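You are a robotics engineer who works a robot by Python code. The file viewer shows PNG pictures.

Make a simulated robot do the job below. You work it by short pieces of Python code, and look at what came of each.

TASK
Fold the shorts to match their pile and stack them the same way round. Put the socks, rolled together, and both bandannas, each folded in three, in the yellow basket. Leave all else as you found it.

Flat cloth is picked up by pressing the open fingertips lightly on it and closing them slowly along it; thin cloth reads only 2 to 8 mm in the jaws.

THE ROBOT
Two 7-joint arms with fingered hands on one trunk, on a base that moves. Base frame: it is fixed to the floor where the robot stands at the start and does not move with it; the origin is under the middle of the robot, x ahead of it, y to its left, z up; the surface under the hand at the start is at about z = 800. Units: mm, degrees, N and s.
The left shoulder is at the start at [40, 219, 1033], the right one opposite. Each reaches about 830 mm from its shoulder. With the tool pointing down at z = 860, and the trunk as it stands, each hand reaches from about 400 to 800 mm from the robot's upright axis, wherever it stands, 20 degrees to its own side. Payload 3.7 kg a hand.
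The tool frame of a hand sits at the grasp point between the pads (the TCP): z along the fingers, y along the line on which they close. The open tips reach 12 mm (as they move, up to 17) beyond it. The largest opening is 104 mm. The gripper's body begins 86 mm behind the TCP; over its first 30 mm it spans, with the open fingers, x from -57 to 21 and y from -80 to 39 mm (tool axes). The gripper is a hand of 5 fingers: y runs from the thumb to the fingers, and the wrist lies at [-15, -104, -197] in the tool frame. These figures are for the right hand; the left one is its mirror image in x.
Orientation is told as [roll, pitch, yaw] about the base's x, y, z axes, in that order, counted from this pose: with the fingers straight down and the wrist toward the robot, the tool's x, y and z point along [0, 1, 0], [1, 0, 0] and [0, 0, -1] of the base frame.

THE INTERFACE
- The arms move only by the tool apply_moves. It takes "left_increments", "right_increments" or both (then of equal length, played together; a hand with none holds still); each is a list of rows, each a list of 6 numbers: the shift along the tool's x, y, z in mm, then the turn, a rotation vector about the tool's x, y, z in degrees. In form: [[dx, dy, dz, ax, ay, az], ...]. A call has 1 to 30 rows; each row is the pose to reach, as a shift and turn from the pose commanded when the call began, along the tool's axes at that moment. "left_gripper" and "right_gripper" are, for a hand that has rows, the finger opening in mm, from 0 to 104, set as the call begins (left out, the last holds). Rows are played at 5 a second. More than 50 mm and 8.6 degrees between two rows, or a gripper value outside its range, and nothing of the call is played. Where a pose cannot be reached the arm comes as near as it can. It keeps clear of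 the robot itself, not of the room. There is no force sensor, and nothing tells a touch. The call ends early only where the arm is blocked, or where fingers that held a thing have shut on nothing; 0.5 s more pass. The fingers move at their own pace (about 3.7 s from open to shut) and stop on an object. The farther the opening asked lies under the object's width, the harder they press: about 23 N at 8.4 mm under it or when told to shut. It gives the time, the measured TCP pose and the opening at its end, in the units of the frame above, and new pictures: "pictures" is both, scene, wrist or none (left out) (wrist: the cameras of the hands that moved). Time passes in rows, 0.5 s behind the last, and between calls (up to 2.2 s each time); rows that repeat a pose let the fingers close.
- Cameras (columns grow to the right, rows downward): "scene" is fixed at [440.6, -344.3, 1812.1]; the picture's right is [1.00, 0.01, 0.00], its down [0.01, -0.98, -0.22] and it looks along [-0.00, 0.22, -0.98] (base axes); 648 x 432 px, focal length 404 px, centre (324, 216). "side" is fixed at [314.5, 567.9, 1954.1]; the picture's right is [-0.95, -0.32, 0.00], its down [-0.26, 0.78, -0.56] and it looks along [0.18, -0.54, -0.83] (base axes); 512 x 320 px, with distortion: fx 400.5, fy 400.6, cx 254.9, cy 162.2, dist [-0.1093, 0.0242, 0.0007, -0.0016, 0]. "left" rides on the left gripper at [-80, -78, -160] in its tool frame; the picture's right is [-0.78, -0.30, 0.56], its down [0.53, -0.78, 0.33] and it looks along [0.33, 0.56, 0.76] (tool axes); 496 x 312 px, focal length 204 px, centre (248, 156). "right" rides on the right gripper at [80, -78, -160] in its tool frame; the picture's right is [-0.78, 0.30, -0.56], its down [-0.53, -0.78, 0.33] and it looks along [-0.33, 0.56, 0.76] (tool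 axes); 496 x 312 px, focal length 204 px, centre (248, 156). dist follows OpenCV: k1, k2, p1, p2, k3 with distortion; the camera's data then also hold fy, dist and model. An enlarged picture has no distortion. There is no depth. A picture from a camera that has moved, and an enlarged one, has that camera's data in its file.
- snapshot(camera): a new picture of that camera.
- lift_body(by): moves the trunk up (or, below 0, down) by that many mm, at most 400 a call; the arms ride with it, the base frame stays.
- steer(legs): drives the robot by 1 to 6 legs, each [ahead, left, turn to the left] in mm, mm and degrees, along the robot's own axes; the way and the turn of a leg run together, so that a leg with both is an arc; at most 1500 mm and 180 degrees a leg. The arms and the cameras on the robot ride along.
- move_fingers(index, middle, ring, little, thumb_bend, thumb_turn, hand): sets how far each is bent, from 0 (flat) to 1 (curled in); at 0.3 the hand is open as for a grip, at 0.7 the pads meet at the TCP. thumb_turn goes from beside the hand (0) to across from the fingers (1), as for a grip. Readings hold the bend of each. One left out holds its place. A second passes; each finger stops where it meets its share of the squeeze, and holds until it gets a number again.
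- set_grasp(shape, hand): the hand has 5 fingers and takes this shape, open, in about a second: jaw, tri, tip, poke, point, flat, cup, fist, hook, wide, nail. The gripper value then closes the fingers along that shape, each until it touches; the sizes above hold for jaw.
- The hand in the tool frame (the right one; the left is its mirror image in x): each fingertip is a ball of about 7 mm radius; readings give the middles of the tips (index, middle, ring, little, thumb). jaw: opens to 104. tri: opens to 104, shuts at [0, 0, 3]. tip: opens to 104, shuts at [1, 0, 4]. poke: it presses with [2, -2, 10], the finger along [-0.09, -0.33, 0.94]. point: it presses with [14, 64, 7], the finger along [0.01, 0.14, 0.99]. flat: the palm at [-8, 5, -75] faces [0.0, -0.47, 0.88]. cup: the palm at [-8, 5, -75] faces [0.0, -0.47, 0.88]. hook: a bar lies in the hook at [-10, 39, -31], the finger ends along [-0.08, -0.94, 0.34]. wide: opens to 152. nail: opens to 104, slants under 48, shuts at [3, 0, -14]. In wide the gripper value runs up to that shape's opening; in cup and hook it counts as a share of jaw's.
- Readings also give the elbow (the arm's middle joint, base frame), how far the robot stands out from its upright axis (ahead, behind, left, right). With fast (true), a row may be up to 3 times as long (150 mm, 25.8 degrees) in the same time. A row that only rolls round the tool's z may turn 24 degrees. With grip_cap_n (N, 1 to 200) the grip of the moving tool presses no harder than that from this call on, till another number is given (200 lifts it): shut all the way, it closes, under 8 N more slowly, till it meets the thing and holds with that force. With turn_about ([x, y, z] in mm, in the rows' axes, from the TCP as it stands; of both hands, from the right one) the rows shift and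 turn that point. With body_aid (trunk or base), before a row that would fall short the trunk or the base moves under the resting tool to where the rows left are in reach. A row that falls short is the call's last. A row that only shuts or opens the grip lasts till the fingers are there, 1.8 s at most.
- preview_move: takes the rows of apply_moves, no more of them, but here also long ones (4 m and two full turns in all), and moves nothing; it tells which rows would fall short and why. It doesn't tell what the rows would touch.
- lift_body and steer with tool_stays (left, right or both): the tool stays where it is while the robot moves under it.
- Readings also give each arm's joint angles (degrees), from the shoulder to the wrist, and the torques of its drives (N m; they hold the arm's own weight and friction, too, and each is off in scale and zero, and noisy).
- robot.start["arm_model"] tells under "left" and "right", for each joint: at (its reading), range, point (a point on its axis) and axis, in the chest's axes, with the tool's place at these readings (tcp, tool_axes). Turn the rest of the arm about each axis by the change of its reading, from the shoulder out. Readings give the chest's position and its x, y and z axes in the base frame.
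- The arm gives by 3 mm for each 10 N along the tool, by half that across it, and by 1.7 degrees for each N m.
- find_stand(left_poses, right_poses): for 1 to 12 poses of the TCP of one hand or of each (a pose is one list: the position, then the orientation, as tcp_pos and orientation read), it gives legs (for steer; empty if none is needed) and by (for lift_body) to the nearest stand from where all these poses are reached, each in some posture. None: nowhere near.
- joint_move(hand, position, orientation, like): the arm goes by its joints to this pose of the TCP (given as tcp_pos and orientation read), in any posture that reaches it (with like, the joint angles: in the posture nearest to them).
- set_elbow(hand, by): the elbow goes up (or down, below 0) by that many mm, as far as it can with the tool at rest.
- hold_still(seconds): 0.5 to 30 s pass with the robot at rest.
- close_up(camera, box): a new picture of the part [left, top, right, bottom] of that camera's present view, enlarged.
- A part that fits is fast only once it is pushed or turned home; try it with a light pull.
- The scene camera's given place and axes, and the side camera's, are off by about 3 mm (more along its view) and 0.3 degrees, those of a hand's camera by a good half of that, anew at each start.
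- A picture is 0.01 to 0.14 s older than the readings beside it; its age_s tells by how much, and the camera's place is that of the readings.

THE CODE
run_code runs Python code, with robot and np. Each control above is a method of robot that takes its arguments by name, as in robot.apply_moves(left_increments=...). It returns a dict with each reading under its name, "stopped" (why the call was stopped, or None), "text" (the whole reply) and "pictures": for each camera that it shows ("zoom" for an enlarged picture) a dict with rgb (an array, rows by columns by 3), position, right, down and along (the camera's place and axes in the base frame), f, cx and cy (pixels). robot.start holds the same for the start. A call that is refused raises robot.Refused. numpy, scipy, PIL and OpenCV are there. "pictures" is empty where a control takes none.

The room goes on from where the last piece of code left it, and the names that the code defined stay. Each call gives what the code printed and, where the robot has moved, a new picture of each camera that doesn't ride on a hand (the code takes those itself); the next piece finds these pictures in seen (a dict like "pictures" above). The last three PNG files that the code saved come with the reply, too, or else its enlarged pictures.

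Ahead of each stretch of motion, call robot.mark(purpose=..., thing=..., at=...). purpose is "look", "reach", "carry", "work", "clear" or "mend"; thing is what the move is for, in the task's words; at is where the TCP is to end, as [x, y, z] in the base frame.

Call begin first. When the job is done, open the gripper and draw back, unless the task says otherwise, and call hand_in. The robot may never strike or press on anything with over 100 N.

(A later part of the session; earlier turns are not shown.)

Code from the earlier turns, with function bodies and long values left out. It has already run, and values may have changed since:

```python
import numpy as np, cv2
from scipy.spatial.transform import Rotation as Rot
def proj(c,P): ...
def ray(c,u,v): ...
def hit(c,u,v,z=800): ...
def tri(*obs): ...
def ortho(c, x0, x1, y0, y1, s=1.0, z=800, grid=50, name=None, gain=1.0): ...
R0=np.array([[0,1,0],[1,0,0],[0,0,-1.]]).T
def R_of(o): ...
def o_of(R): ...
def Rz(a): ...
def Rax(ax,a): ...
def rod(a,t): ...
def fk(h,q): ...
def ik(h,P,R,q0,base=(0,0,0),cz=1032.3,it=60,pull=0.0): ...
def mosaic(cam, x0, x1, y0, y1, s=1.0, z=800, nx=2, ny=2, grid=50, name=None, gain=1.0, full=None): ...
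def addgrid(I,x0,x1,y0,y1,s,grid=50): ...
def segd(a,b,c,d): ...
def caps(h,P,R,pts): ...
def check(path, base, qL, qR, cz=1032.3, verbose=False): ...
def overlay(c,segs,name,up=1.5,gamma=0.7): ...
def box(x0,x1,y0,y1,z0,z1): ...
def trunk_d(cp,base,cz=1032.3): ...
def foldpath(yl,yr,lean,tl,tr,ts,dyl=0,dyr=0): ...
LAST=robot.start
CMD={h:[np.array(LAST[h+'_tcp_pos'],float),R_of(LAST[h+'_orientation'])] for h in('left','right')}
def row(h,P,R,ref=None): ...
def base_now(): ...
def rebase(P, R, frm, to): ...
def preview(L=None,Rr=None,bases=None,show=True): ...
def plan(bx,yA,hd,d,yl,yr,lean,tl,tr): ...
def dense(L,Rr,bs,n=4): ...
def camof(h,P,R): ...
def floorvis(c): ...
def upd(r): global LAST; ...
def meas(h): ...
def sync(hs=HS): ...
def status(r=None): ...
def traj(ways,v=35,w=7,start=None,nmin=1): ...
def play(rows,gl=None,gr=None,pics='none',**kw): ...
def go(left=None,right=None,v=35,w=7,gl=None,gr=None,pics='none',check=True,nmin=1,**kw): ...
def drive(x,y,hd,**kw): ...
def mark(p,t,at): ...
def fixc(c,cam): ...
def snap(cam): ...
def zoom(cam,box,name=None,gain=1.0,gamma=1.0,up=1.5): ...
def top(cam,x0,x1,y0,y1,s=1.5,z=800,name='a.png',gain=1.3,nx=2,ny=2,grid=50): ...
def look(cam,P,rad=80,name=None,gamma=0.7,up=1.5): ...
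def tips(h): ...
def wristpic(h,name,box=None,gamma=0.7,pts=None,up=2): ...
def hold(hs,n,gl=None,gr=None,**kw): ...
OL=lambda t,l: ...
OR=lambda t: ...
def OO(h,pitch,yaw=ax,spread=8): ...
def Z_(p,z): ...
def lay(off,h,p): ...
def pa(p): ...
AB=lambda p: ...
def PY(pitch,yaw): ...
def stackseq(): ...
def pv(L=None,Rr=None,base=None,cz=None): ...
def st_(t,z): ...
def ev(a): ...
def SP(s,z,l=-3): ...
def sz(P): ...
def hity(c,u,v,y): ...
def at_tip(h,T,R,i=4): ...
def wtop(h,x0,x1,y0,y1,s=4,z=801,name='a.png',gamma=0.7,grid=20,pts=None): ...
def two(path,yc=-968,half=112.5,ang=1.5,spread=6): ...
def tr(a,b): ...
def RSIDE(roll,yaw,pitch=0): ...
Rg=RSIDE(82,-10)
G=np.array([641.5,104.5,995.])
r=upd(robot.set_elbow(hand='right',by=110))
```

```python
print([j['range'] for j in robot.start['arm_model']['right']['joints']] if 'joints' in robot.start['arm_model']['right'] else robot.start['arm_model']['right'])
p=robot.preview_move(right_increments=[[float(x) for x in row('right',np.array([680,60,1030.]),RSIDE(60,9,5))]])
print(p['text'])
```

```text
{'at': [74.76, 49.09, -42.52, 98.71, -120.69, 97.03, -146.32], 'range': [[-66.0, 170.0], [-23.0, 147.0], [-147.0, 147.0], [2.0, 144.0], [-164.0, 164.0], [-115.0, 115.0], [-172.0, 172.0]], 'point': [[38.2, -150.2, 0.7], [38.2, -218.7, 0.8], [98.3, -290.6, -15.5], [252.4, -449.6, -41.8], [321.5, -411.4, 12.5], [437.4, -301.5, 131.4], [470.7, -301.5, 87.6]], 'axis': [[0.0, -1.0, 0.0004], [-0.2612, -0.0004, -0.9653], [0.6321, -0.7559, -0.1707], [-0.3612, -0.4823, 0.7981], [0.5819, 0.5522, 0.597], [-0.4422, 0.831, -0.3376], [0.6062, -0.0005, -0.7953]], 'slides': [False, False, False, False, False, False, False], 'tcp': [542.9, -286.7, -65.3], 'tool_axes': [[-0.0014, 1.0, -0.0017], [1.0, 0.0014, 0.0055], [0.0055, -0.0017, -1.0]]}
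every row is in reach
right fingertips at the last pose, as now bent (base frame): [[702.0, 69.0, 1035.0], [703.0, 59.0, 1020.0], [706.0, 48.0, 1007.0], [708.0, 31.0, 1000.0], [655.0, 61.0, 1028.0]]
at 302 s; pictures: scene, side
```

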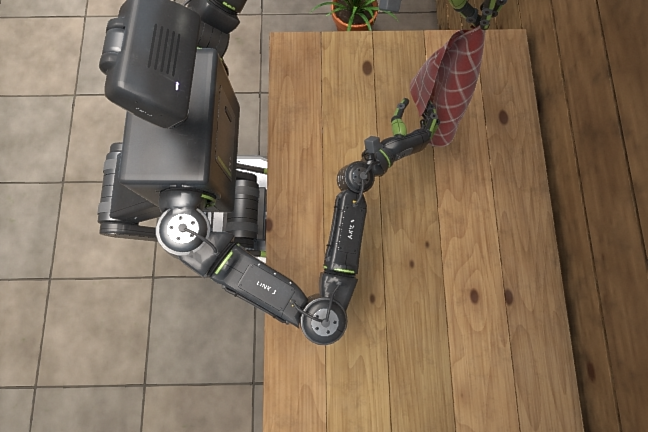

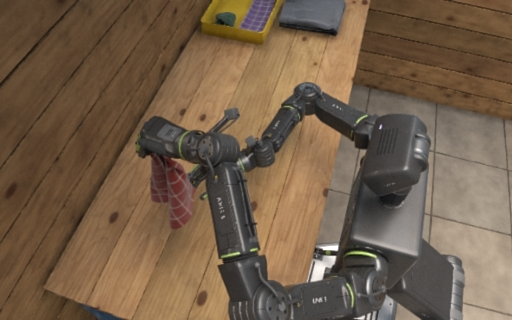

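```python
mark('work','red bandanna corner',meas('right')[0])
r=hold(['right'],1,gr=0); status(); print(LAST['right_fingertips'])
cs=look('scene',[655,95,1000],60,'b.png',gamma=0.6)
cR=wristpic('right','a.png',box=[146,110,306,260])
L2=[meas('left'),(np.array([715,140,1240.]),PY(30,-10)),(np.array([790,155,1205.]),PY(30,-10)),(np.array([865,150,1130.]),PY(30,-10))]
R2=[meas('right'),(np.array([690,65,1040.]),RSIDE(62,12,5)),(np.array([775,-25,1080.]),RSIDE(33,12,17)),(np.array([865,-86,1130.]),PY(30,10))]
b=tuple(base_now()); path,bb=dense(L2,R2,[b]*4)
print(check(path,bb,LAST['left_joint angles'],LAST['right_joint angles'],cz=1038,verbose=True)[0])
```

```text
t 303.6 stopped None base [130.2, 18.1, 0.3] chest z 1038.2
  left [700.2, 129.6, 1234.6] [-0.1, -30.2, -9.8] w 0.0 cmd-meas [-0.2  0.4  0.4] q [135, 33, -95, 86, 78, -64, 50] elb [358, 394, 1234]
  right [645.4, 98.6, 996.5] [81.5, -0.9, -10.6] w 0.0 cmd-meas [ 0.1 -0.2  0. ] q [77, 34, -80, 115, 9, -41, 156] elb [437, -360, 978]
[[7.3, 2.4, 4.1], [-12.0, 2.4, 6.0], [-28.3, 0.7, 0.2], [-42.8, 1.1, -12.0], [0.6, -10.4, 4.7]]
0 err 0 0 arm 186 trunk 200 [130.  33. -86.  86.  74. -70.  49.] [ 61.  29. -62. 115.  17. -44. 134.] [ 378.  397. 1216.] [ 424. -339.  907.]
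1 err 0 0 arm 177 trunk 218 [126.  33. -81.  85.  71. -72.  47.] [ 64.  30. -59. 111.  33. -41. 118.] [ 388.  395. 1205.] [ 429. -345.  924.]
2 err 0 0 arm 169 trunk 237 [124.  33. -78.  84.  70. -74.  45.] [ 70.  32. -61. 106.  49. -39. 104.] [ 394.  393. 1198.] [ 435. -353.  955.]
3 err 0 0 arm 161 trunk 248 [123.  32. -76.  83.  69. -74.  44.] [ 77.  33. -63. 100.  66. -39.  89.] [ 399.  391. 1193.] [ 441. -356.  986.]
4 err 0 0 arm 154 trunk 248 [122.  32. -75.  82.  68. -75.  43.] [ 82.  32. -64.  93.  81. -42.  73.] [ 402.  390. 1190.] [ 448. -351. 1007.]
5 err 0 0 arm 149 trunk 249 [119.  31. -74.  79.  67. -73.  41.] [ 85.  32. -64.  89.  80. -48.  69.] [ 409.  386. 1181.] [ 450. -350. 1024.]
6 err 0 0 arm 144 trunk 250 [117.  30. -73.  76.  65. -71.  39.] [ 89.  31. -64.  86.  78. -52.  64.] [ 417.  382. 1173.] [ 451. -347. 1041.]
7 err 0 0 arm 135 trunk 249 [115.  29. -73.  73.  64. -69.  36.] [ 92.  30. -65.  81.  76. -56.  60.] [ 424.  376. 1165.] [ 453. -343. 1057.]
8 err 0 0 arm 130 trunk 247 [113.  28. -72.  69.  63. -67.  34.] [ 95.  29. -66.  77.  73. -58.  55.] [ 431.  370. 1158.] [ 454. -338. 1072.]
9 err 0 0 arm 112 trunk 247 [110.  26. -71.  67.  61. -65.  33.] [ 98.  27. -67.  72.  69. -60.  49.] [ 439.  363. 1146.] [ 458. -326. 1087.]
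10 err 0 0 arm 99 trunk 246 [108.  25. -71.  64.  60. -62.  32.] [100.  24. -69.  67.  65. -60.  43.] [ 446.  356. 1135.] [ 461. -313. 1100.]
11 err 0 0 arm 90 trunk 244 [105.  23. -70.  61.  58. -60.  30.] [102.  22. -70.  62.  61. -59.  37.] [ 454.  347. 1124.] [ 463. -299. 1110.]
12 err 0 0 arm 86 trunk 237 [103.  21. -69.  56.  57. -57.  28.] [104.  19. -71.  56.  56. -57.  31.] [ 460.  335. 1114.] [ 466. -284. 1118.]
{'err': 0, 'arm': 85, 'trunk': 199, 'low': 907, 'lim': 28, 'ymin': -356}
at 305 s; pictures: scene, side, b.png, a.png
```

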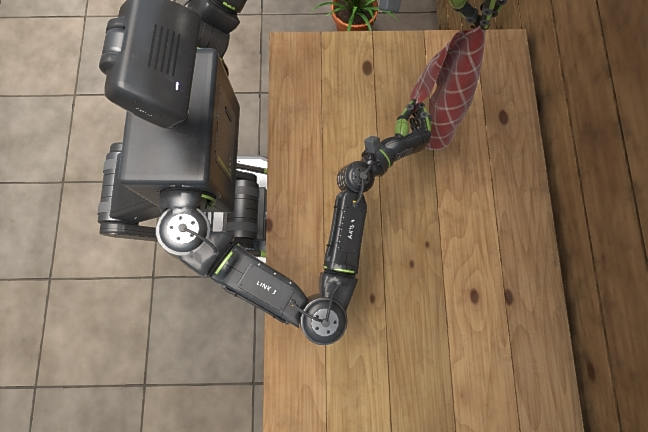

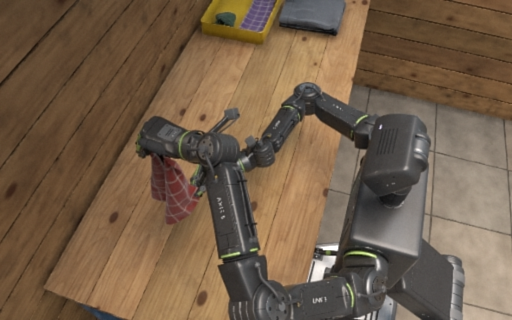

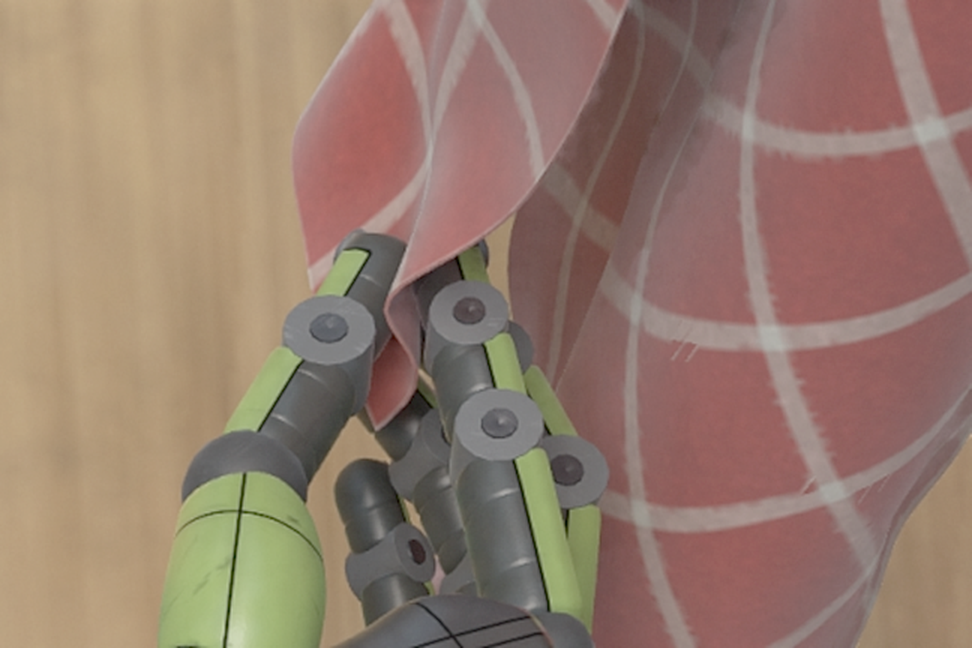

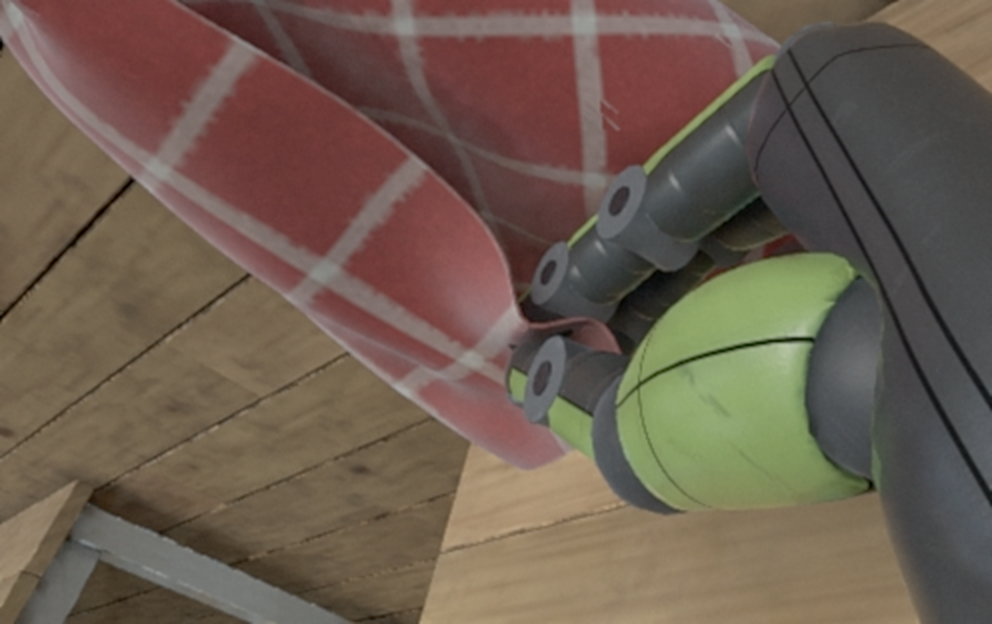

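```python
mark('work','red bandanna',(865,-86,1130))
r=go(left=[(np.array([718,142,1250.]),PY(30,-10))],right=[(np.array([690,62,1055.]),RSIDE(62,12,5))],v=22,w=7)
status()
assert LAST['right_elbow'][2]>940
r=go(left=[(np.array([790,155,1205.]),PY(30,-10)),(np.array([865,150,1135.]),PY(30,-10))],right=[(np.array([775,-25,1090.]),RSIDE(33,12,17)),(np.array([865,-86,1135.]),PY(30,10))],v=26,w=7)
status()
cL=wristpic('left','a.png'); cR=wristpic('right','b.png')
cs=look('scene',(865,30,1000),200,'c.png',gamma=0.7)
```

```text
t 306.6 stopped None base [130.2, 18.1, 0.3] chest z 1037.8
  left [718.2, 141.6, 1249.4] [-0.1, -30.1, -9.8] w 0.0 cmd-meas [-0.2  0.4  0.6] q [134, 32, -94, 79, 80, -64, 44] elb [364, 388, 1233]
  right [690.2, 62.5, 1055.1] [61.7, -2.4, 7.5] w 0.0 cmd-meas [-0.2 -0.5 -0.1] q [137, 19, -144, 92, 65, 16, 137] elb [388, -293, 1248]
[('right hand would fall short', 'row 4, 5, 6, 7, 8, 9, 10, 11 (row 4: joint 3, 7 at its end (1 is at the shoulder); short by 10.0 mm and 3.0 degrees; another posture of the arm reaches the last pose; with body_aid the robot looks for a place from which the rows are in reach)')]
Traceback (most recent call last):
  File "code147", line 5, in <module>
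    r=go(left=[(np.array([790,155,1205.]),PY(30,-10)),(np.array([865,150,1135.]),PY(30,-10))],right=[(np.array([775,-25,1090.]),RSIDE(33,12,17)),(np.array([865,-86,1135.]),PY(30,10))],v=26,w=7)
  File "code15", line 52, in go
    if bad: print(bad); raise RuntimeError('preview failed')
                        ^^^^^^^^^^^^^^^^^^^^^^^^^^^^^^^^^^^^
RuntimeError: preview failed
at 307 s; pictures: scene, side
```

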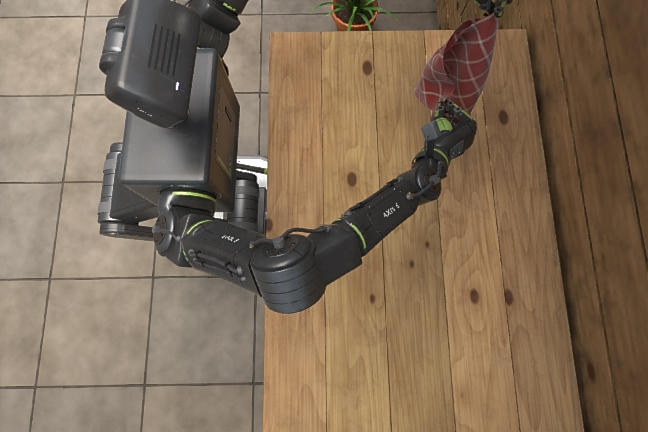

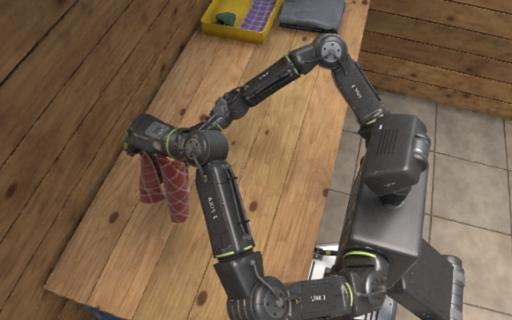

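```python
mark('mend','right elbow',meas('right')[0])
r=upd(robot.set_elbow(hand='right',by=-190)); print(r['stopped']); status()
Lw=[(np.array([790,155,1205.]),PY(30,-10)),(np.array([865,150,1135.]),PY(30,-10))]
Rw=[(np.array([775,-25,1090.]),RSIDE(33,12,17)),(np.array([865,-86,1135.]),PY(30,10))]
print(pv(Lw,Rw))
```

```text
None
t 308.1 stopped None base [130.2, 18.1, 0.3] chest z 1038.3
  left [718.3, 141.4, 1249.4] [-0.1, -30.2, -9.8] w 0.0 cmd-meas [-0.3  0.6  0.6] q [134, 32, -94, 79, 80, -64, 44] elb [364, 388, 1234]
  right [689.5, 62.8, 1054.7] [61.9, -2.5, 7.3] w 0.0 cmd-meas [ 0.5 -0.8  0.3] q [131, 25, -134, 92, 35, 9, 160] elb [399, -321, 1221]
[('right', 'row 1, 2 (row 1: joint 3, 7 at its end (1 is at the shoulder); short by 53.0 mm and 14.0 degrees; another posture of the arm reach')]
at 308 s; pictures: scene, side
```

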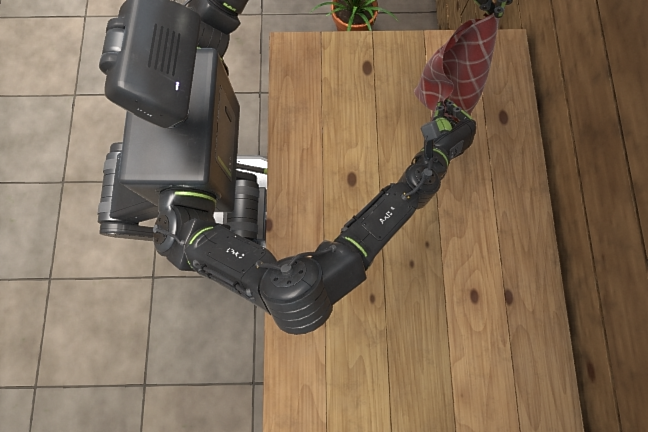

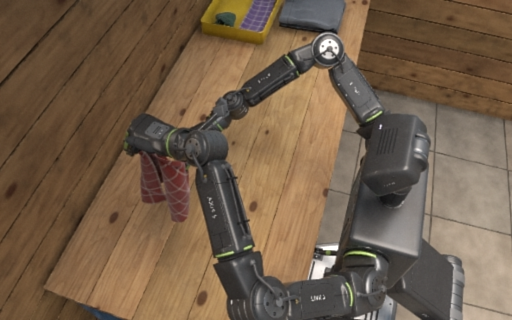

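```python
b=tuple(base_now()); cz=LAST['chest position'][2]
q0=np.array(LAST['right_joint angles']); PLm=meas('left')[0]
B=Rz(b[2]); c=np.array([b[0],b[1],cz])
def fkw(q):
    p,R,pts,_=fk('right',q); return B@p+c,B@R,pts@B.T+c
print(np.round(fkw(q0)[0]),meas('right')[0])
cands=[((770,0,1085),RSIDE(33,12,17)),((750,20,1090),RSIDE(35,12,15)),((740,10,1110),RSIDE(25,12,20)),((720,50,1080),RSIDE(50,12,10)),((760,-10,1140),RSIDE(10,12,25))]
for P,R in cands:
  for seed in ([95,29,-66,77,73,-58,55],[108,30,-90,80,70,-45,80]):
    q1,e,pts=ik('right',P,R,seed,b,cz)
    ps=np.array([fkw(q0+(q1-q0)*t)[0] for t in np.linspace(0,1,11)])
    d=np.linalg.norm(ps-PLm,axis=1)
    print(P,q1.round(0),round(e,1),'elb',pts[3].round(0),'d',d.round(0)); print('    mid',ps[3].round(0),ps[5].round(0),ps[7].round(0))
```

```text
[ 690.   65. 1057.] [ 689.5   62.8 1054.7]
(770, 0, 1085) [ 96.  26. -67.  77.  71. -59.  58.] 0.0 elb [ 460. -324. 1079.] d [209. 185. 166. 154. 149. 150. 159. 171. 187. 205. 223.]
    mid [ 737.   89. 1106.] [ 762.   77. 1121.] [ 778.   51. 1117.]
(770, 0, 1085) [109.  29. -88.  77.  84. -47.  62.] 0.0 elb [ 442. -335. 1133.] d [209. 190. 176. 169. 169. 173. 182. 192. 203. 213. 223.]
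    mid [ 742.   66. 1100.] [ 768.   51. 1111.] [ 781.   30. 1106.]
(750, 20, 1090) [ 97.  26. -66.  80.  72. -60.  62.] 0.0 elb [ 461. -320. 1081.] d [209. 185. 166. 153. 146. 145. 150. 160. 172. 187. 203.]
    mid [ 731.   93. 1105.] [ 753.   86. 1120.] [ 764.   65. 1117.]
(750, 20, 1090) [110.  28. -88.  80.  85. -48.  65.] 0.0 elb [ 441. -332. 1138.] d [209. 189. 175. 166. 164. 166. 172. 179. 187. 195. 203.]
    mid [ 737.   71. 1100.] [ 759.   60. 1111.] [ 768.   43. 1108.]
(740, 10, 1110) [102.  26. -70.  84.  66. -65.  64.] 0.0 elb [ 455. -322. 1107.] d [209. 186. 167. 152. 144. 141. 144. 151. 162. 176. 193.]
    mid [ 729.   91. 1106.] [ 747.   82. 1125.] [ 756.   59. 1128.]
(740, 10, 1110) [115.  28. -90.  84.  77. -53.  68.] 0.0 elb [ 431. -332. 1162.] d [209. 189. 174. 164. 159. 159. 162. 168. 176. 184. 193.]
    mid [ 733.   70. 1103.] [ 752.   58. 1119.] [ 759.   40. 1122.]
(720, 50, 1080) [ 90.  27. -62.  85.  76. -54.  70.] 0.0 elb [ 460. -329. 1048.] d [209. 189. 173. 161. 154. 151. 153. 158. 167. 179. 192.]
    mid [ 715.  105. 1093.] [ 728.  105. 1103.] [ 734.   90. 1100.]
(720, 50, 1080) [104.  31. -84.  85.  88. -41.  72.] 0.0 elb [ 444. -346. 1108.] d [209. 192. 179. 171. 167. 167. 169. 174. 180. 186. 192.]
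    mid [ 721.   81. 1090.] [ 736.   77. 1097.] [ 740.   68. 1093.]
(760, -10, 1140) [108.  23. -73.  79.  61. -68.  54.] 0.0 elb [ 453. -305. 1138.] d [209. 183. 161. 145. 135. 133. 138. 147. 160. 175. 191.]
    mid [ 739.   85. 1118.] [ 763.   72. 1145.] [ 774.   44. 1154.]
(760, -10, 1140) [120.  24. -93.  79.  73. -57.  59.] 0.0 elb [ 427. -312. 1189.] d [209. 186. 169. 158. 153. 154. 158. 165. 174. 183. 191.]
    mid [ 744.   65. 1114.] [ 767.   49. 1137.] [ 777.   26. 1146.]
at 308 s; pictures: none, as the robot has not moved
```

```python
Rj=RSIDE(33,12,17)
rpy=Rot.from_matrix(Rj@R0.T).as_euler('xyz',degrees=True); print(rpy, np.abs(R_of(rpy)-Rj).max())
assert np.abs(R_of(rpy)-Rj).max()<1e-3
mark('work','red bandanna',(865,-86,1135))
r=upd(robot.joint_move(hand='right',position=[770.,0.,1085.],orientation=[float(x) for x in rpy],like=[100,27,-73,77,75,-55,59])); print(r['stopped']); sync(['right']); status()
assert LAST['right_joint angles'][5]<-20
r=go(left=[(np.array([795,152,1205.]),PY(30,-10)),(np.array([865,150,1135.]),PY(30,-10))],right=[(np.array([820,-50,1108.]),RSIDE(16,11,24)),(np.array([865,-86,1135.]),PY(30,10))],v=24,w=7)
status()
cL=wristpic('left','a.png'); cR=wristpic('right','b.png')
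cs=look('scene',(865,30,1000),200,'c.png',gamma=0.7)
```

```text
[ 34.17964831 -14.19386284   2.54625212] 3.3306690738754696e-16
Traceback (most recent call last):
  File "code150", line 5, in <module>
    r=upd(robot.joint_move(hand='right',position=[770.,0.,1085.],orientation=[float(x) for x in rpy],like=[100,27,-73,77,75,-55,59])); print(r['stopped']); sync(['right']); status()
          ~~~~~~~~~~~~~~~~^^^^^^^^^^^^^^^^^^^^^^^^^^^^^^^^^^^^^^^^^^^^^^^^^^^^^^^^^^^^^^^^^^^^^^^^^^^^^^^^^^^^^^^^^^^^^^^^^^^^^^^^^^
Refused: it found no way there; nothing moved
at 309 s; pictures: scene, side
```

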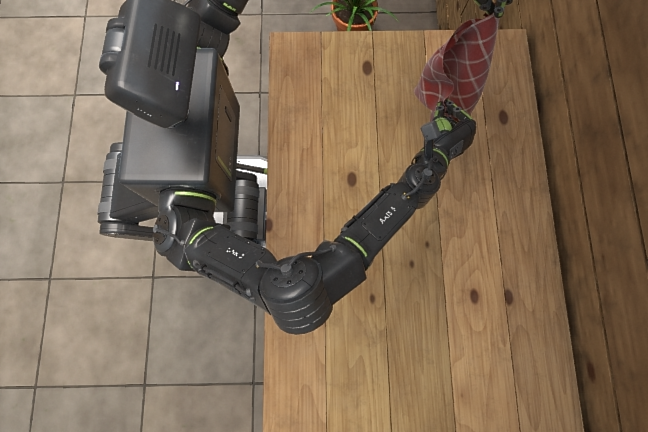

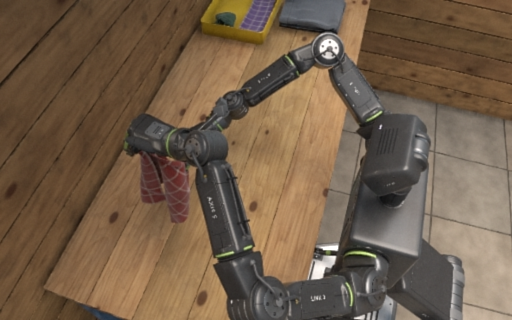

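```python
Pm,Rm=CMD['right']; p0,Rf0,_=fkw(q0); dP=Pm-p0; dR=Rm@Rf0.T
def jpath(qs,n):
    out=[]
    for a,b_,k in zip([q0]+qs[:-1],qs,n):
        for t in np.linspace(0,1,k+1)[1:]:
            p,R,_=fkw(np.array(a)+(np.array(b_)-np.array(a))*t); out.append((p+dP,dR@R))
    return out
qe=np.array([109,29,-88,77,84,-47,62.])
tests={'lin':jpath([qe],[12]),
 'bend first':jpath([np.array([127,27,-128,90,38,-15,150.]),qe],[4,10]),
 'bend2':jpath([np.array([131,25,-134,92,35,-12,160.]),np.array([120,29,-112,86,55,-35,112.]),qe],[4,6,6])}
for k,pth in tests.items():
    full=pth+[(np.array([820,-50,1108.]),RSIDE(16,11,24)),(np.array([865,-86,1135.]),PY(30,10)),(np.array([700,-86,920.]),PY(14,10)),(np.array([560,-86,830.]),PY(6,10))]
    p=robot.preview_move(right_increments=[[float(x) for x in row('right',P,R)] for P,R in full])
    print(k,[round(float(np.linalg.norm(P-PLm))) for P,R in pth],'\n  ',p['text'][:300])
```

```text
lin [195, 182, 174, 170, 171, 175, 182, 190, 199, 208, 217, 225] 
   every row is in reach
right fingertips at the last pose, as now bent (base frame): [[563.0, -78.0, 826.0], [561.0, -94.0, 828.0], [564.0, -114.0, 831.0], [567.0, -129.0, 843.0], [555.0, -85.0, 827.0]]
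bend first [211, 215, 223, 234, 228, 224, 222, 222, 222, 223, 224, 225, 225, 225] 
   every row is in reach
right fingertips at the last pose, as now bent (base frame): [[563.0, -78.0, 826.0], [561.0, -94.0, 828.0], [564.0, -114.0, 831.0], [567.0, -129.0, 843.0], [555.0, -85.0, 827.0]]
bend2 [215, 221, 229, 238, 234, 233, 234, 238, 244, 252, 248, 244, 240, 235, 230, 225] 
   every row is in reach
right fingertips at the last pose, as now bent (base frame): [[563.0, -78.0, 826.0], [561.0, -94.0, 828.0], [564.0, -114.0, 831.0], [567.0, -129.0, 843.0], [555.0, -85.0, 827.0]]
at 309 s; pictures: scene, side
```

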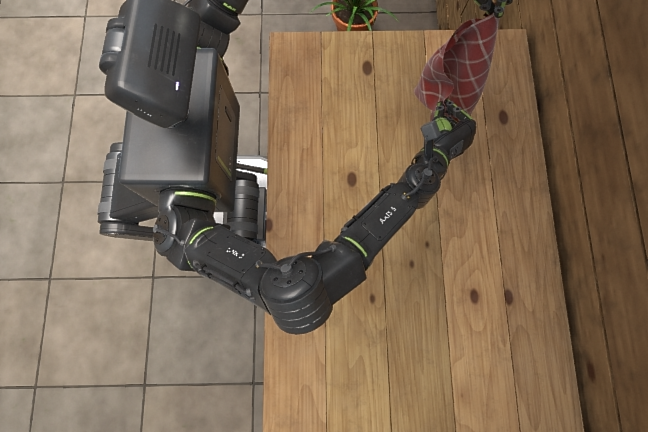

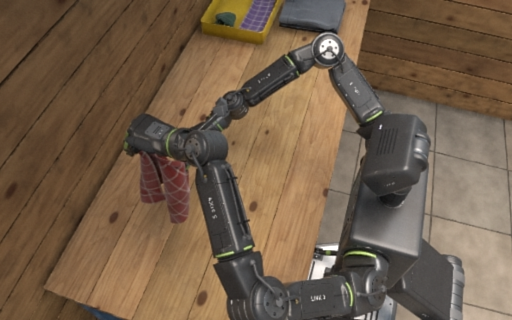

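```python
pth=tests['lin']
prev=CMD['right']; st=[]
for P,R in pth:
    st.append((round(float(np.linalg.norm(P-prev[0]))),round(float(np.degrees(Rot.from_matrix(R@prev[1].T).magnitude())),1))); prev=(P,R)
print(st)
assert max(s[1] for s in st)<8.5
r=play({'right':pth}); status()
assert LAST['right_joint angles'][5]<-15
r=go(left=[(np.array([795,152,1205.]),PY(30,-10)),(np.array([865,150,1135.]),PY(30,-10))],right=[(np.array([820,-50,1108.]),RSIDE(16,11,24)),(np.array([865,-86,1135.]),PY(30,10))],v=24,w=7)
status()
cL=wristpic('left','a.png'); cR=wristpic('right','b.png')
cs=look('scene',(865,30,1000),200,'c.png',gamma=0.7)
```

```text
[(22, 5.5), (20, 5.0), (18, 4.5), (16, 4.0), (14, 3.6), (12, 3.4), (11, 3.2), (10, 3.3), (10, 3.4), (10, 3.7), (11, 4.1), (12, 4.5)]
t 312.7 stopped None base [130.2, 18.1, 0.3] chest z 1038.7
  left [718.1, 141.7, 1249.3] [-0.1, -30.2, -9.8] w 0.0 cmd-meas [-0.1  0.3  0.7] q [134, 32, -94, 79, 80, -64, 44] elb [364, 388, 1234]
  right [769.0, -2.6, 1086.3] [34.9, -13.6, 2.4] w 0.0 cmd-meas [ 0.7 -0.6 -0.8] q [125, 26, -114, 77, 104, -32, 59] elb [413, -326, 1199]
t 315.2 stopped None base [130.2, 18.1, 0.3] chest z 1037.5
  left [865.2, 150.1, 1135.8] [0.1, -30.2, -9.8] w 0.0 cmd-meas [-0.2 -0.1 -0.8] q [116, 22, -96, 55, 76, -46, 33] elb [436, 338, 1167]
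  right [864.0, -85.2, 1136.9] [-0.4, -30.2, 10.1] w 0.0 cmd-meas [ 1.  -0.8 -1.9] q [126, 16, -121, 55, 92, -36, 39] elb [422, -273, 1214]
at 317 s; pictures: scene, side, a.png, b.png, c.png
```

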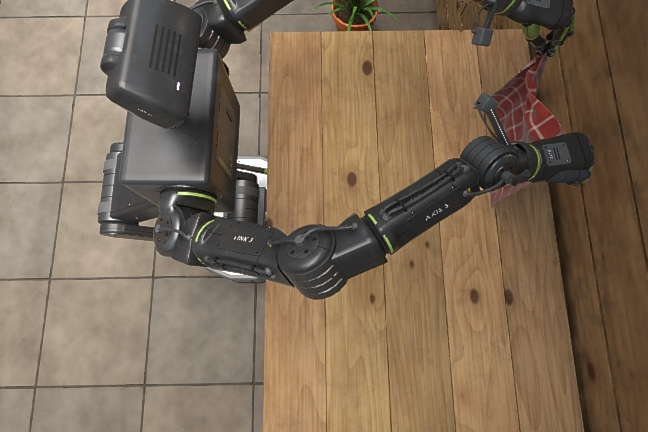

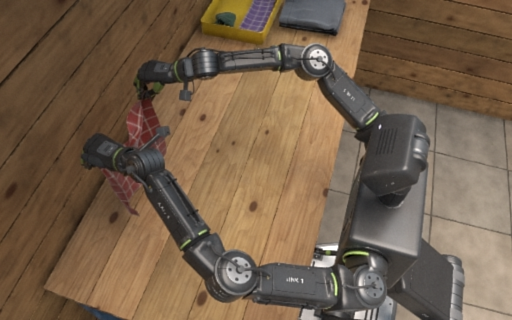

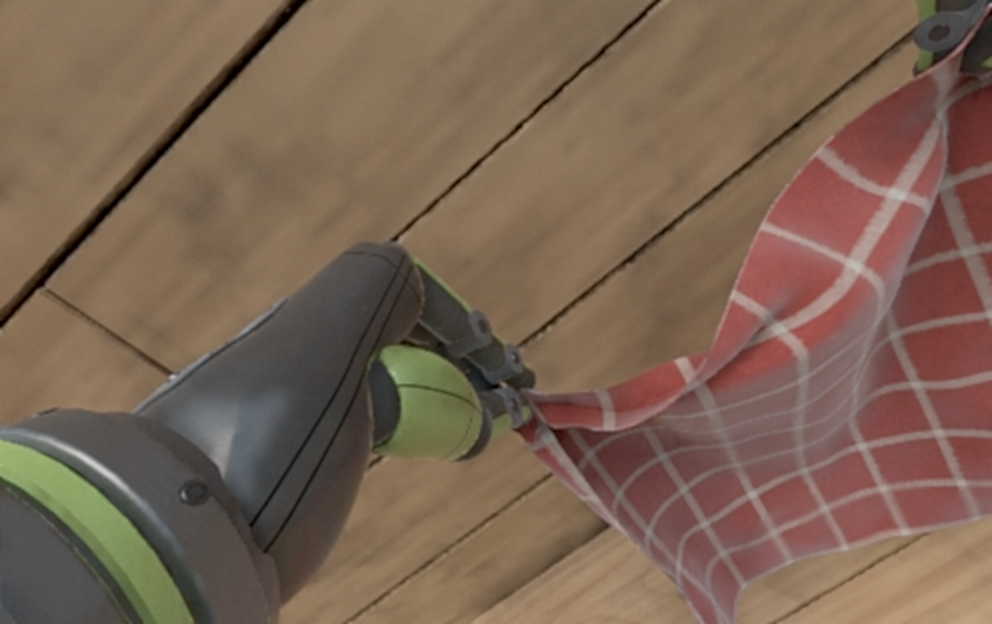

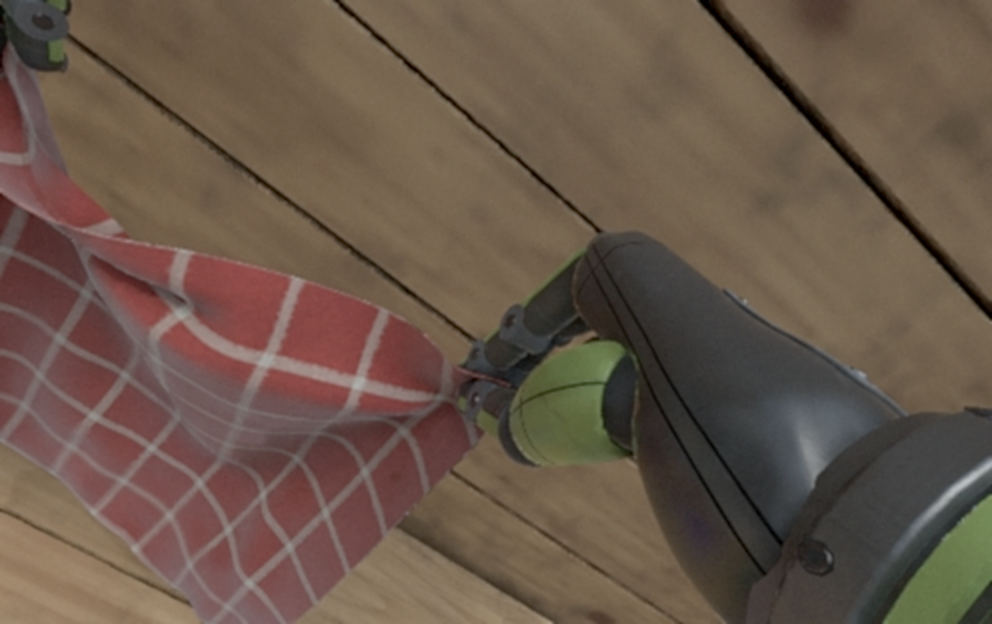

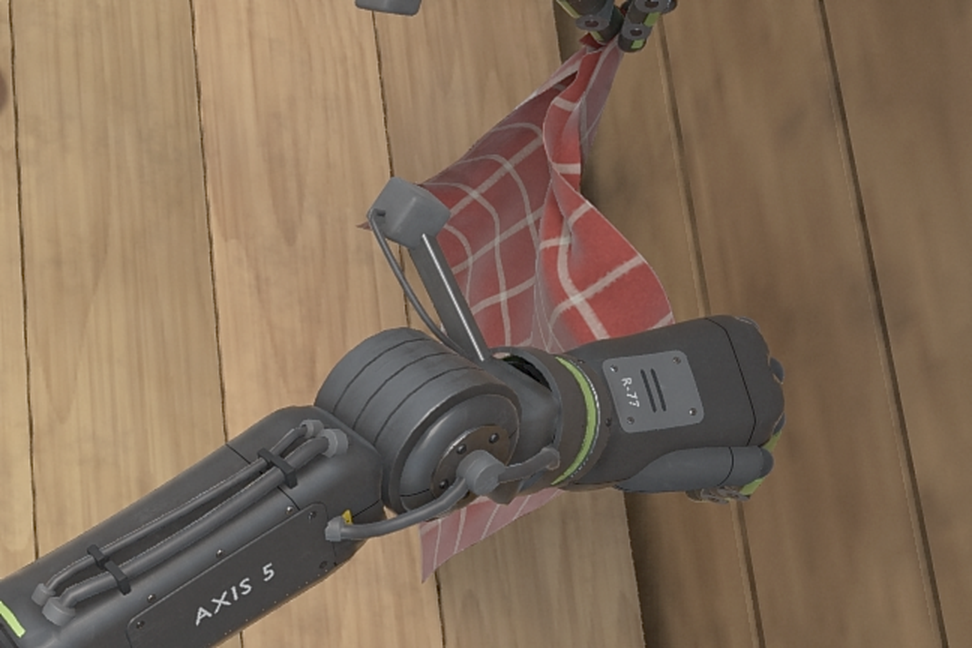

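```python
cL=wristpic('left','a.png',box=[240,20,496,312],up=2)
cd=look('side',(850,40,980),190,'b.png',gamma=0.6,up=1.9)
cR=wristpic('right','c.png',box=[0,20,256,312],up=2)
```

```text
at 319 s; pictures: a.png, b.png, c.png
```

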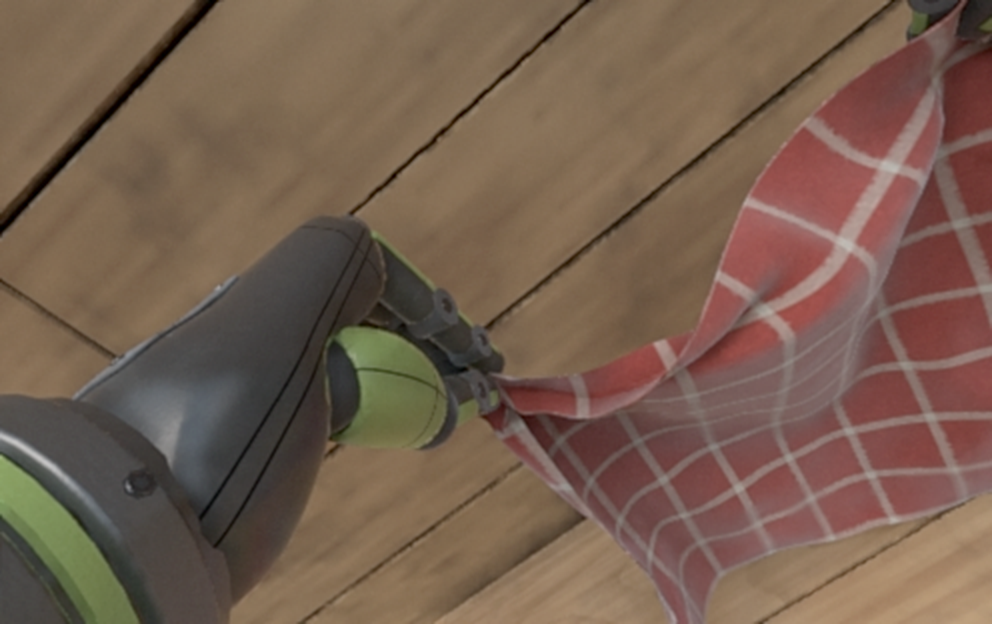

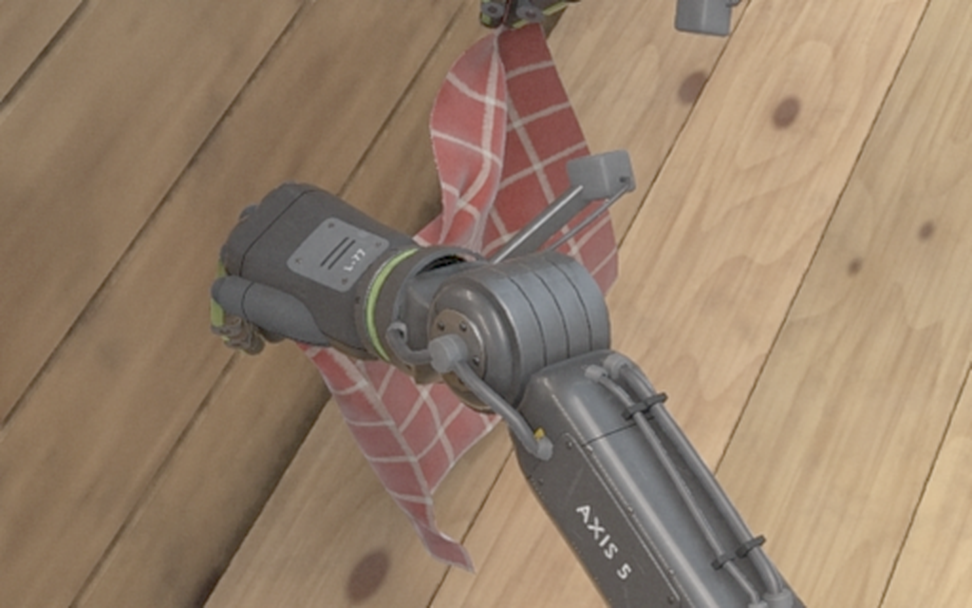

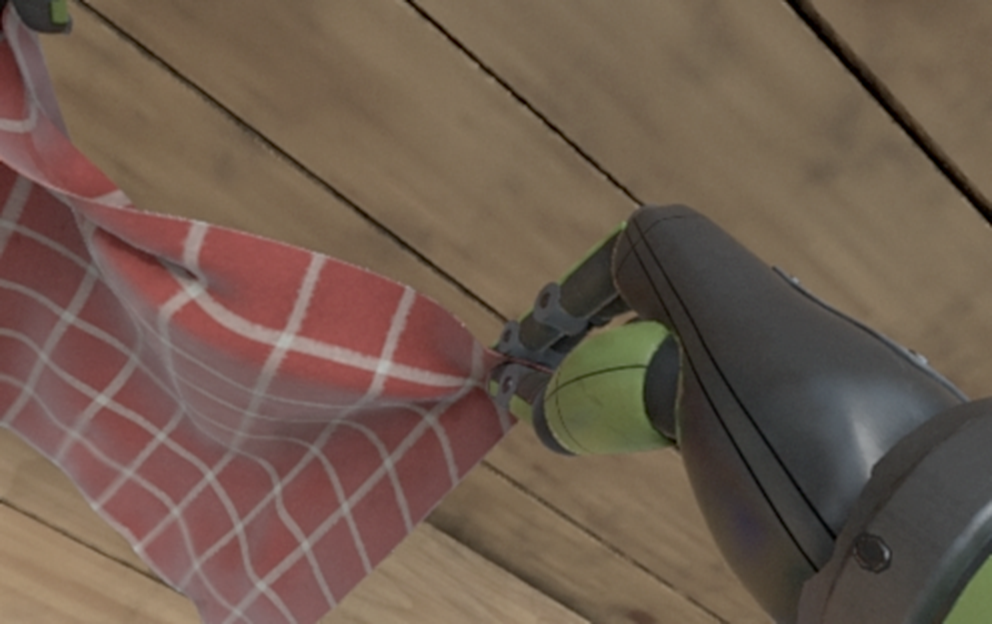

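```python
r=go(left=[(np.array([868,155,1128.]),PY(26,-40))],right=[(np.array([868,-90,1128.]),PY(26,10))],v=10,w=6)
status()
cL=wristpic('left','a.png')
cd=look('side',(850,40,980),190,'b.png',gamma=0.6,up=1.9)
cs=look('scene',(865,30,1000),200,'c.png',gamma=0.7)
```

```text
t 320.7 stopped None base [130.2, 18.1, 0.3] chest z 1037.9
  left [869.6, 153.7, 1128.3] [-0.2, -26.4, -37.7] w 0.0 cmd-meas [-1.6  1.3 -0.3] q [111, 6, -71, 5, 111, -62, -42] elb [459, 251, 1156]
  right [867.8, -89.3, 1129.3] [0.0, -26.3, 10.0] w 0.0 cmd-meas [ 0.2 -0.7 -1.3] q [124, 15, -117, 49, 98, -40, 31] elb [431, -265, 1204]
at 321 s; pictures: scene, side, a.png, b.png, c.png
```

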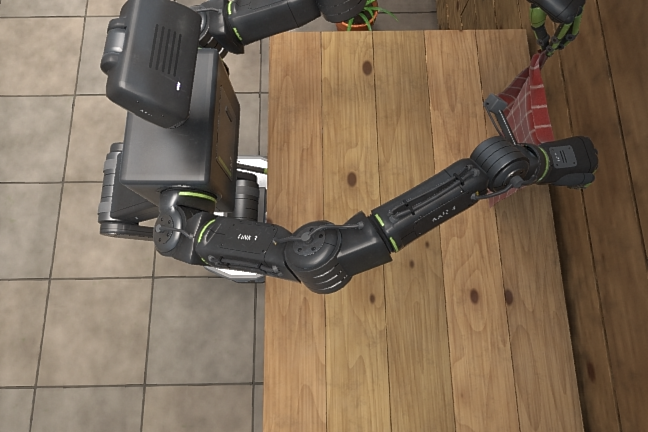

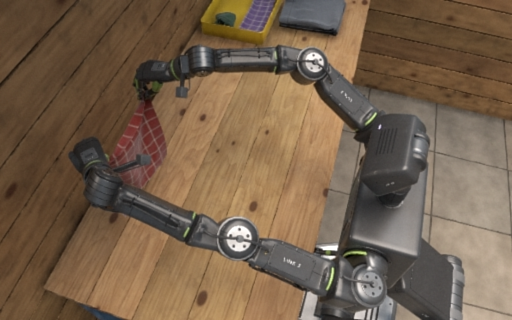

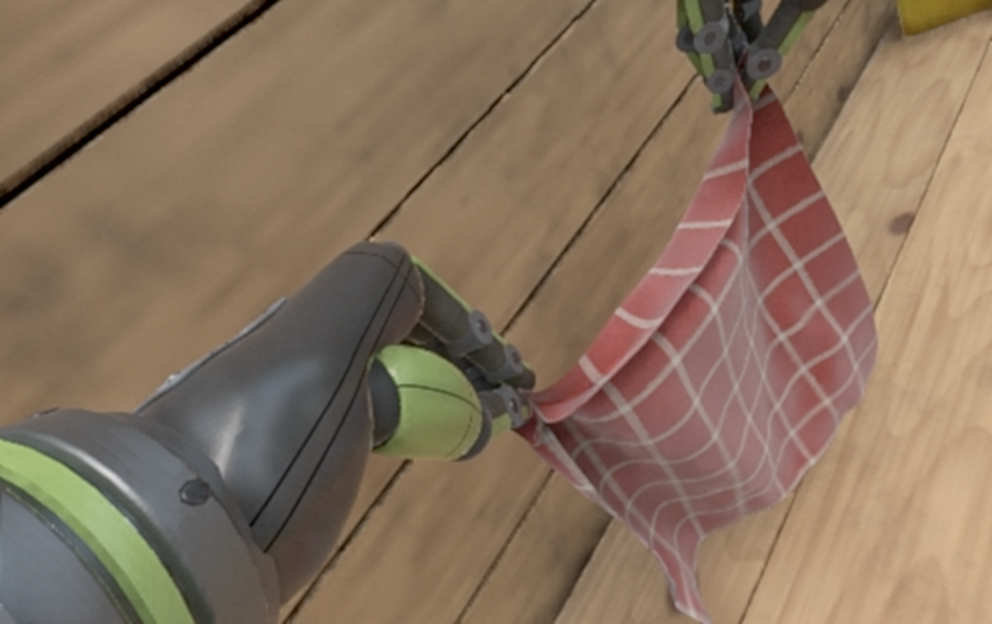

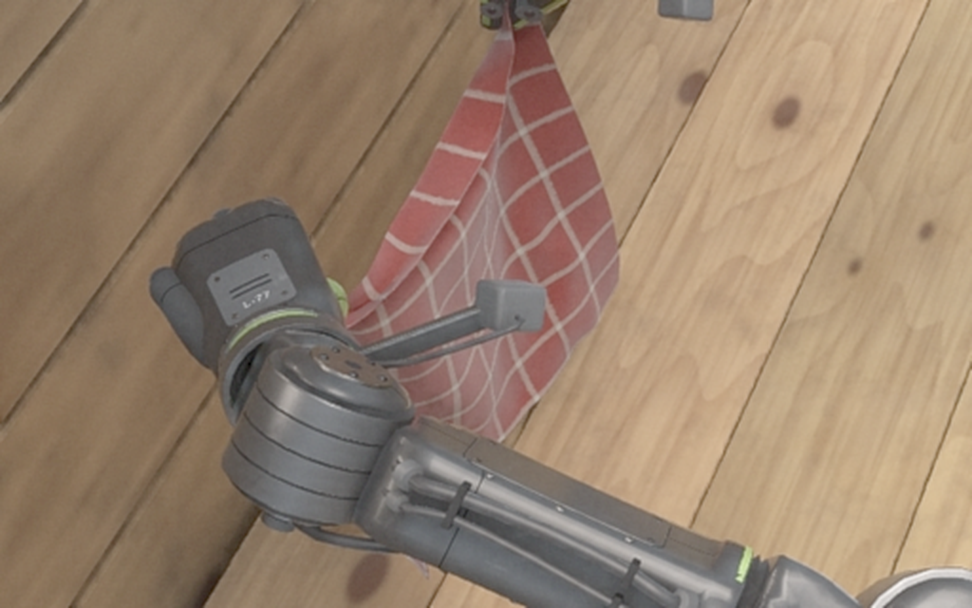

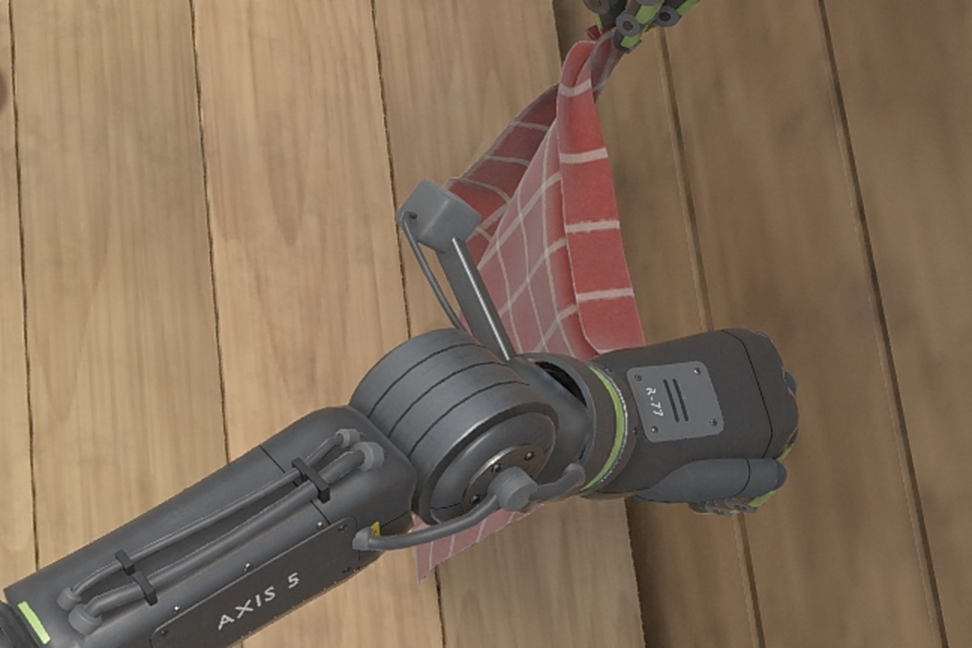

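```python
cL=wristpic('left','a.png',box=[240,120,496,312],up=2)
cR=wristpic('right','b.png',up=2)
cd=look('side',(840,60,900),150,'c.png',gamma=0.6,up=1.9)
```

```text
at 321 s; pictures: a.png, b.png, c.png
```

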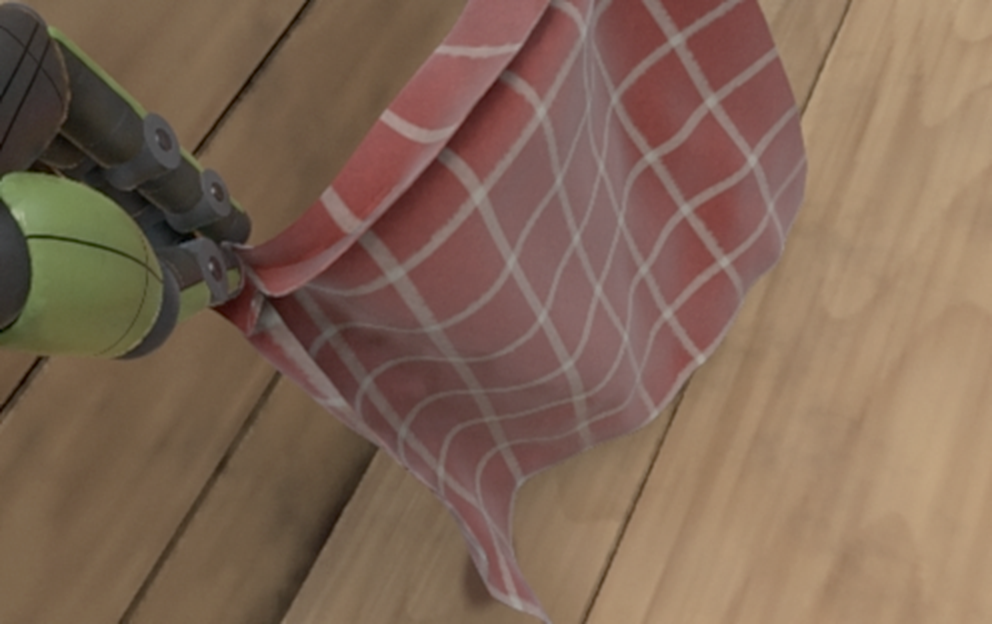

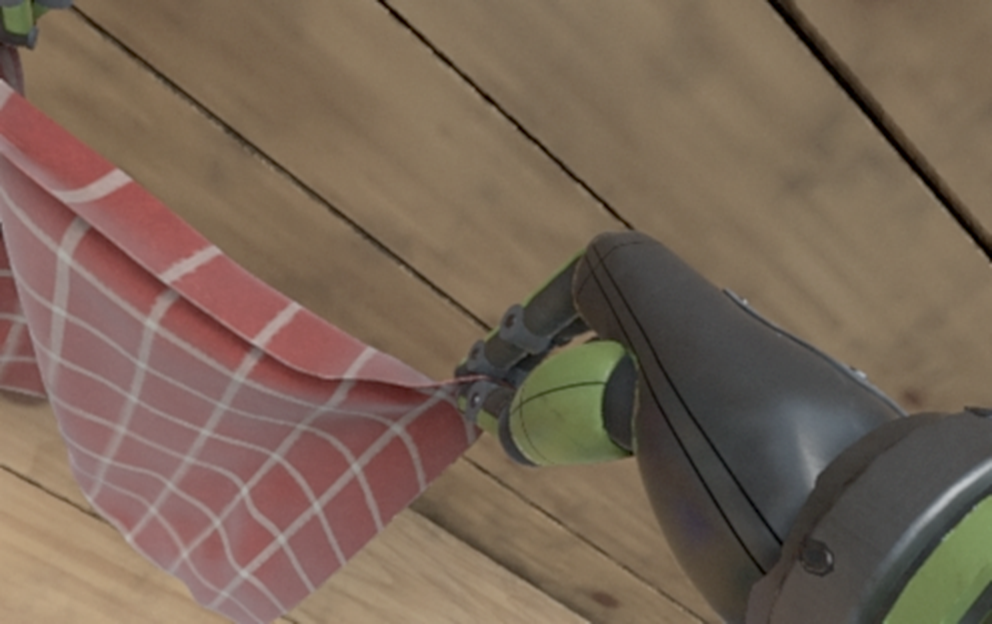

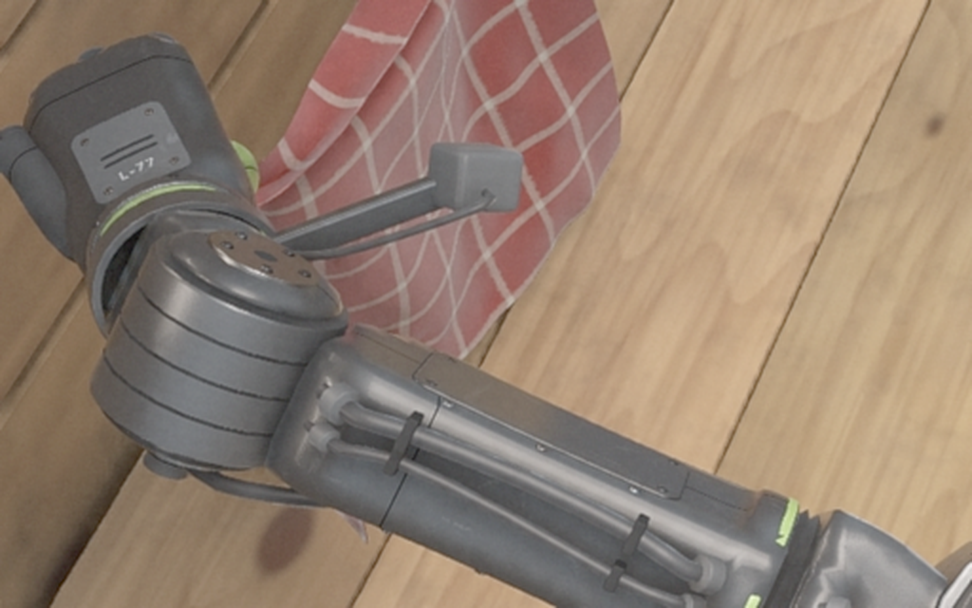

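```python
cs=look('scene',(865,30,1000),200)
print('left corner',tri((cL,552/2,626/2),(cd,364/1.9,543/1.9)))
for l_,s_ in [((702,360),(510,303)),((742,297),(556,240)),((783,252),(590,197)),((655,415),(462,355))]:
    P,e=tri((cL,l_[0]/2,l_[1]/2),(cd,s_[0]/1.9,s_[1]/1.9)); print(np.round(P),round(e[0],1))
for l_ in [(588,447),(520,482),(520,605)]: print(np.round(hit(cL,l_[0]/2,l_[1]/2,845)))
print('right corner',np.round(hit(cs,421/1.5,581/1.5,845)), tri((cs,421/1.5,581/1.5),(cd,620/1.9,140/1.9)))
```

```text
left corner (array([871.8663939 , 175.34938598, 829.19772811]), [0.3566389563354258, 0.3566389563355568])
[865.  22. 831.] 2.0
[857. -16. 841.] 0.4
[841. -35. 863.] 0.5
[875.  59. 829.] 2.3
[886.  94. 845.]
[907. 127. 845.]
[881. 177. 845.]
right corner [852. -95. 845.] (array([857.07278657, -91.99368891, 832.28356965]), [0.08915340489107637, 0.0891534048908767])
at 321 s; pictures: 977_zoom.png
```

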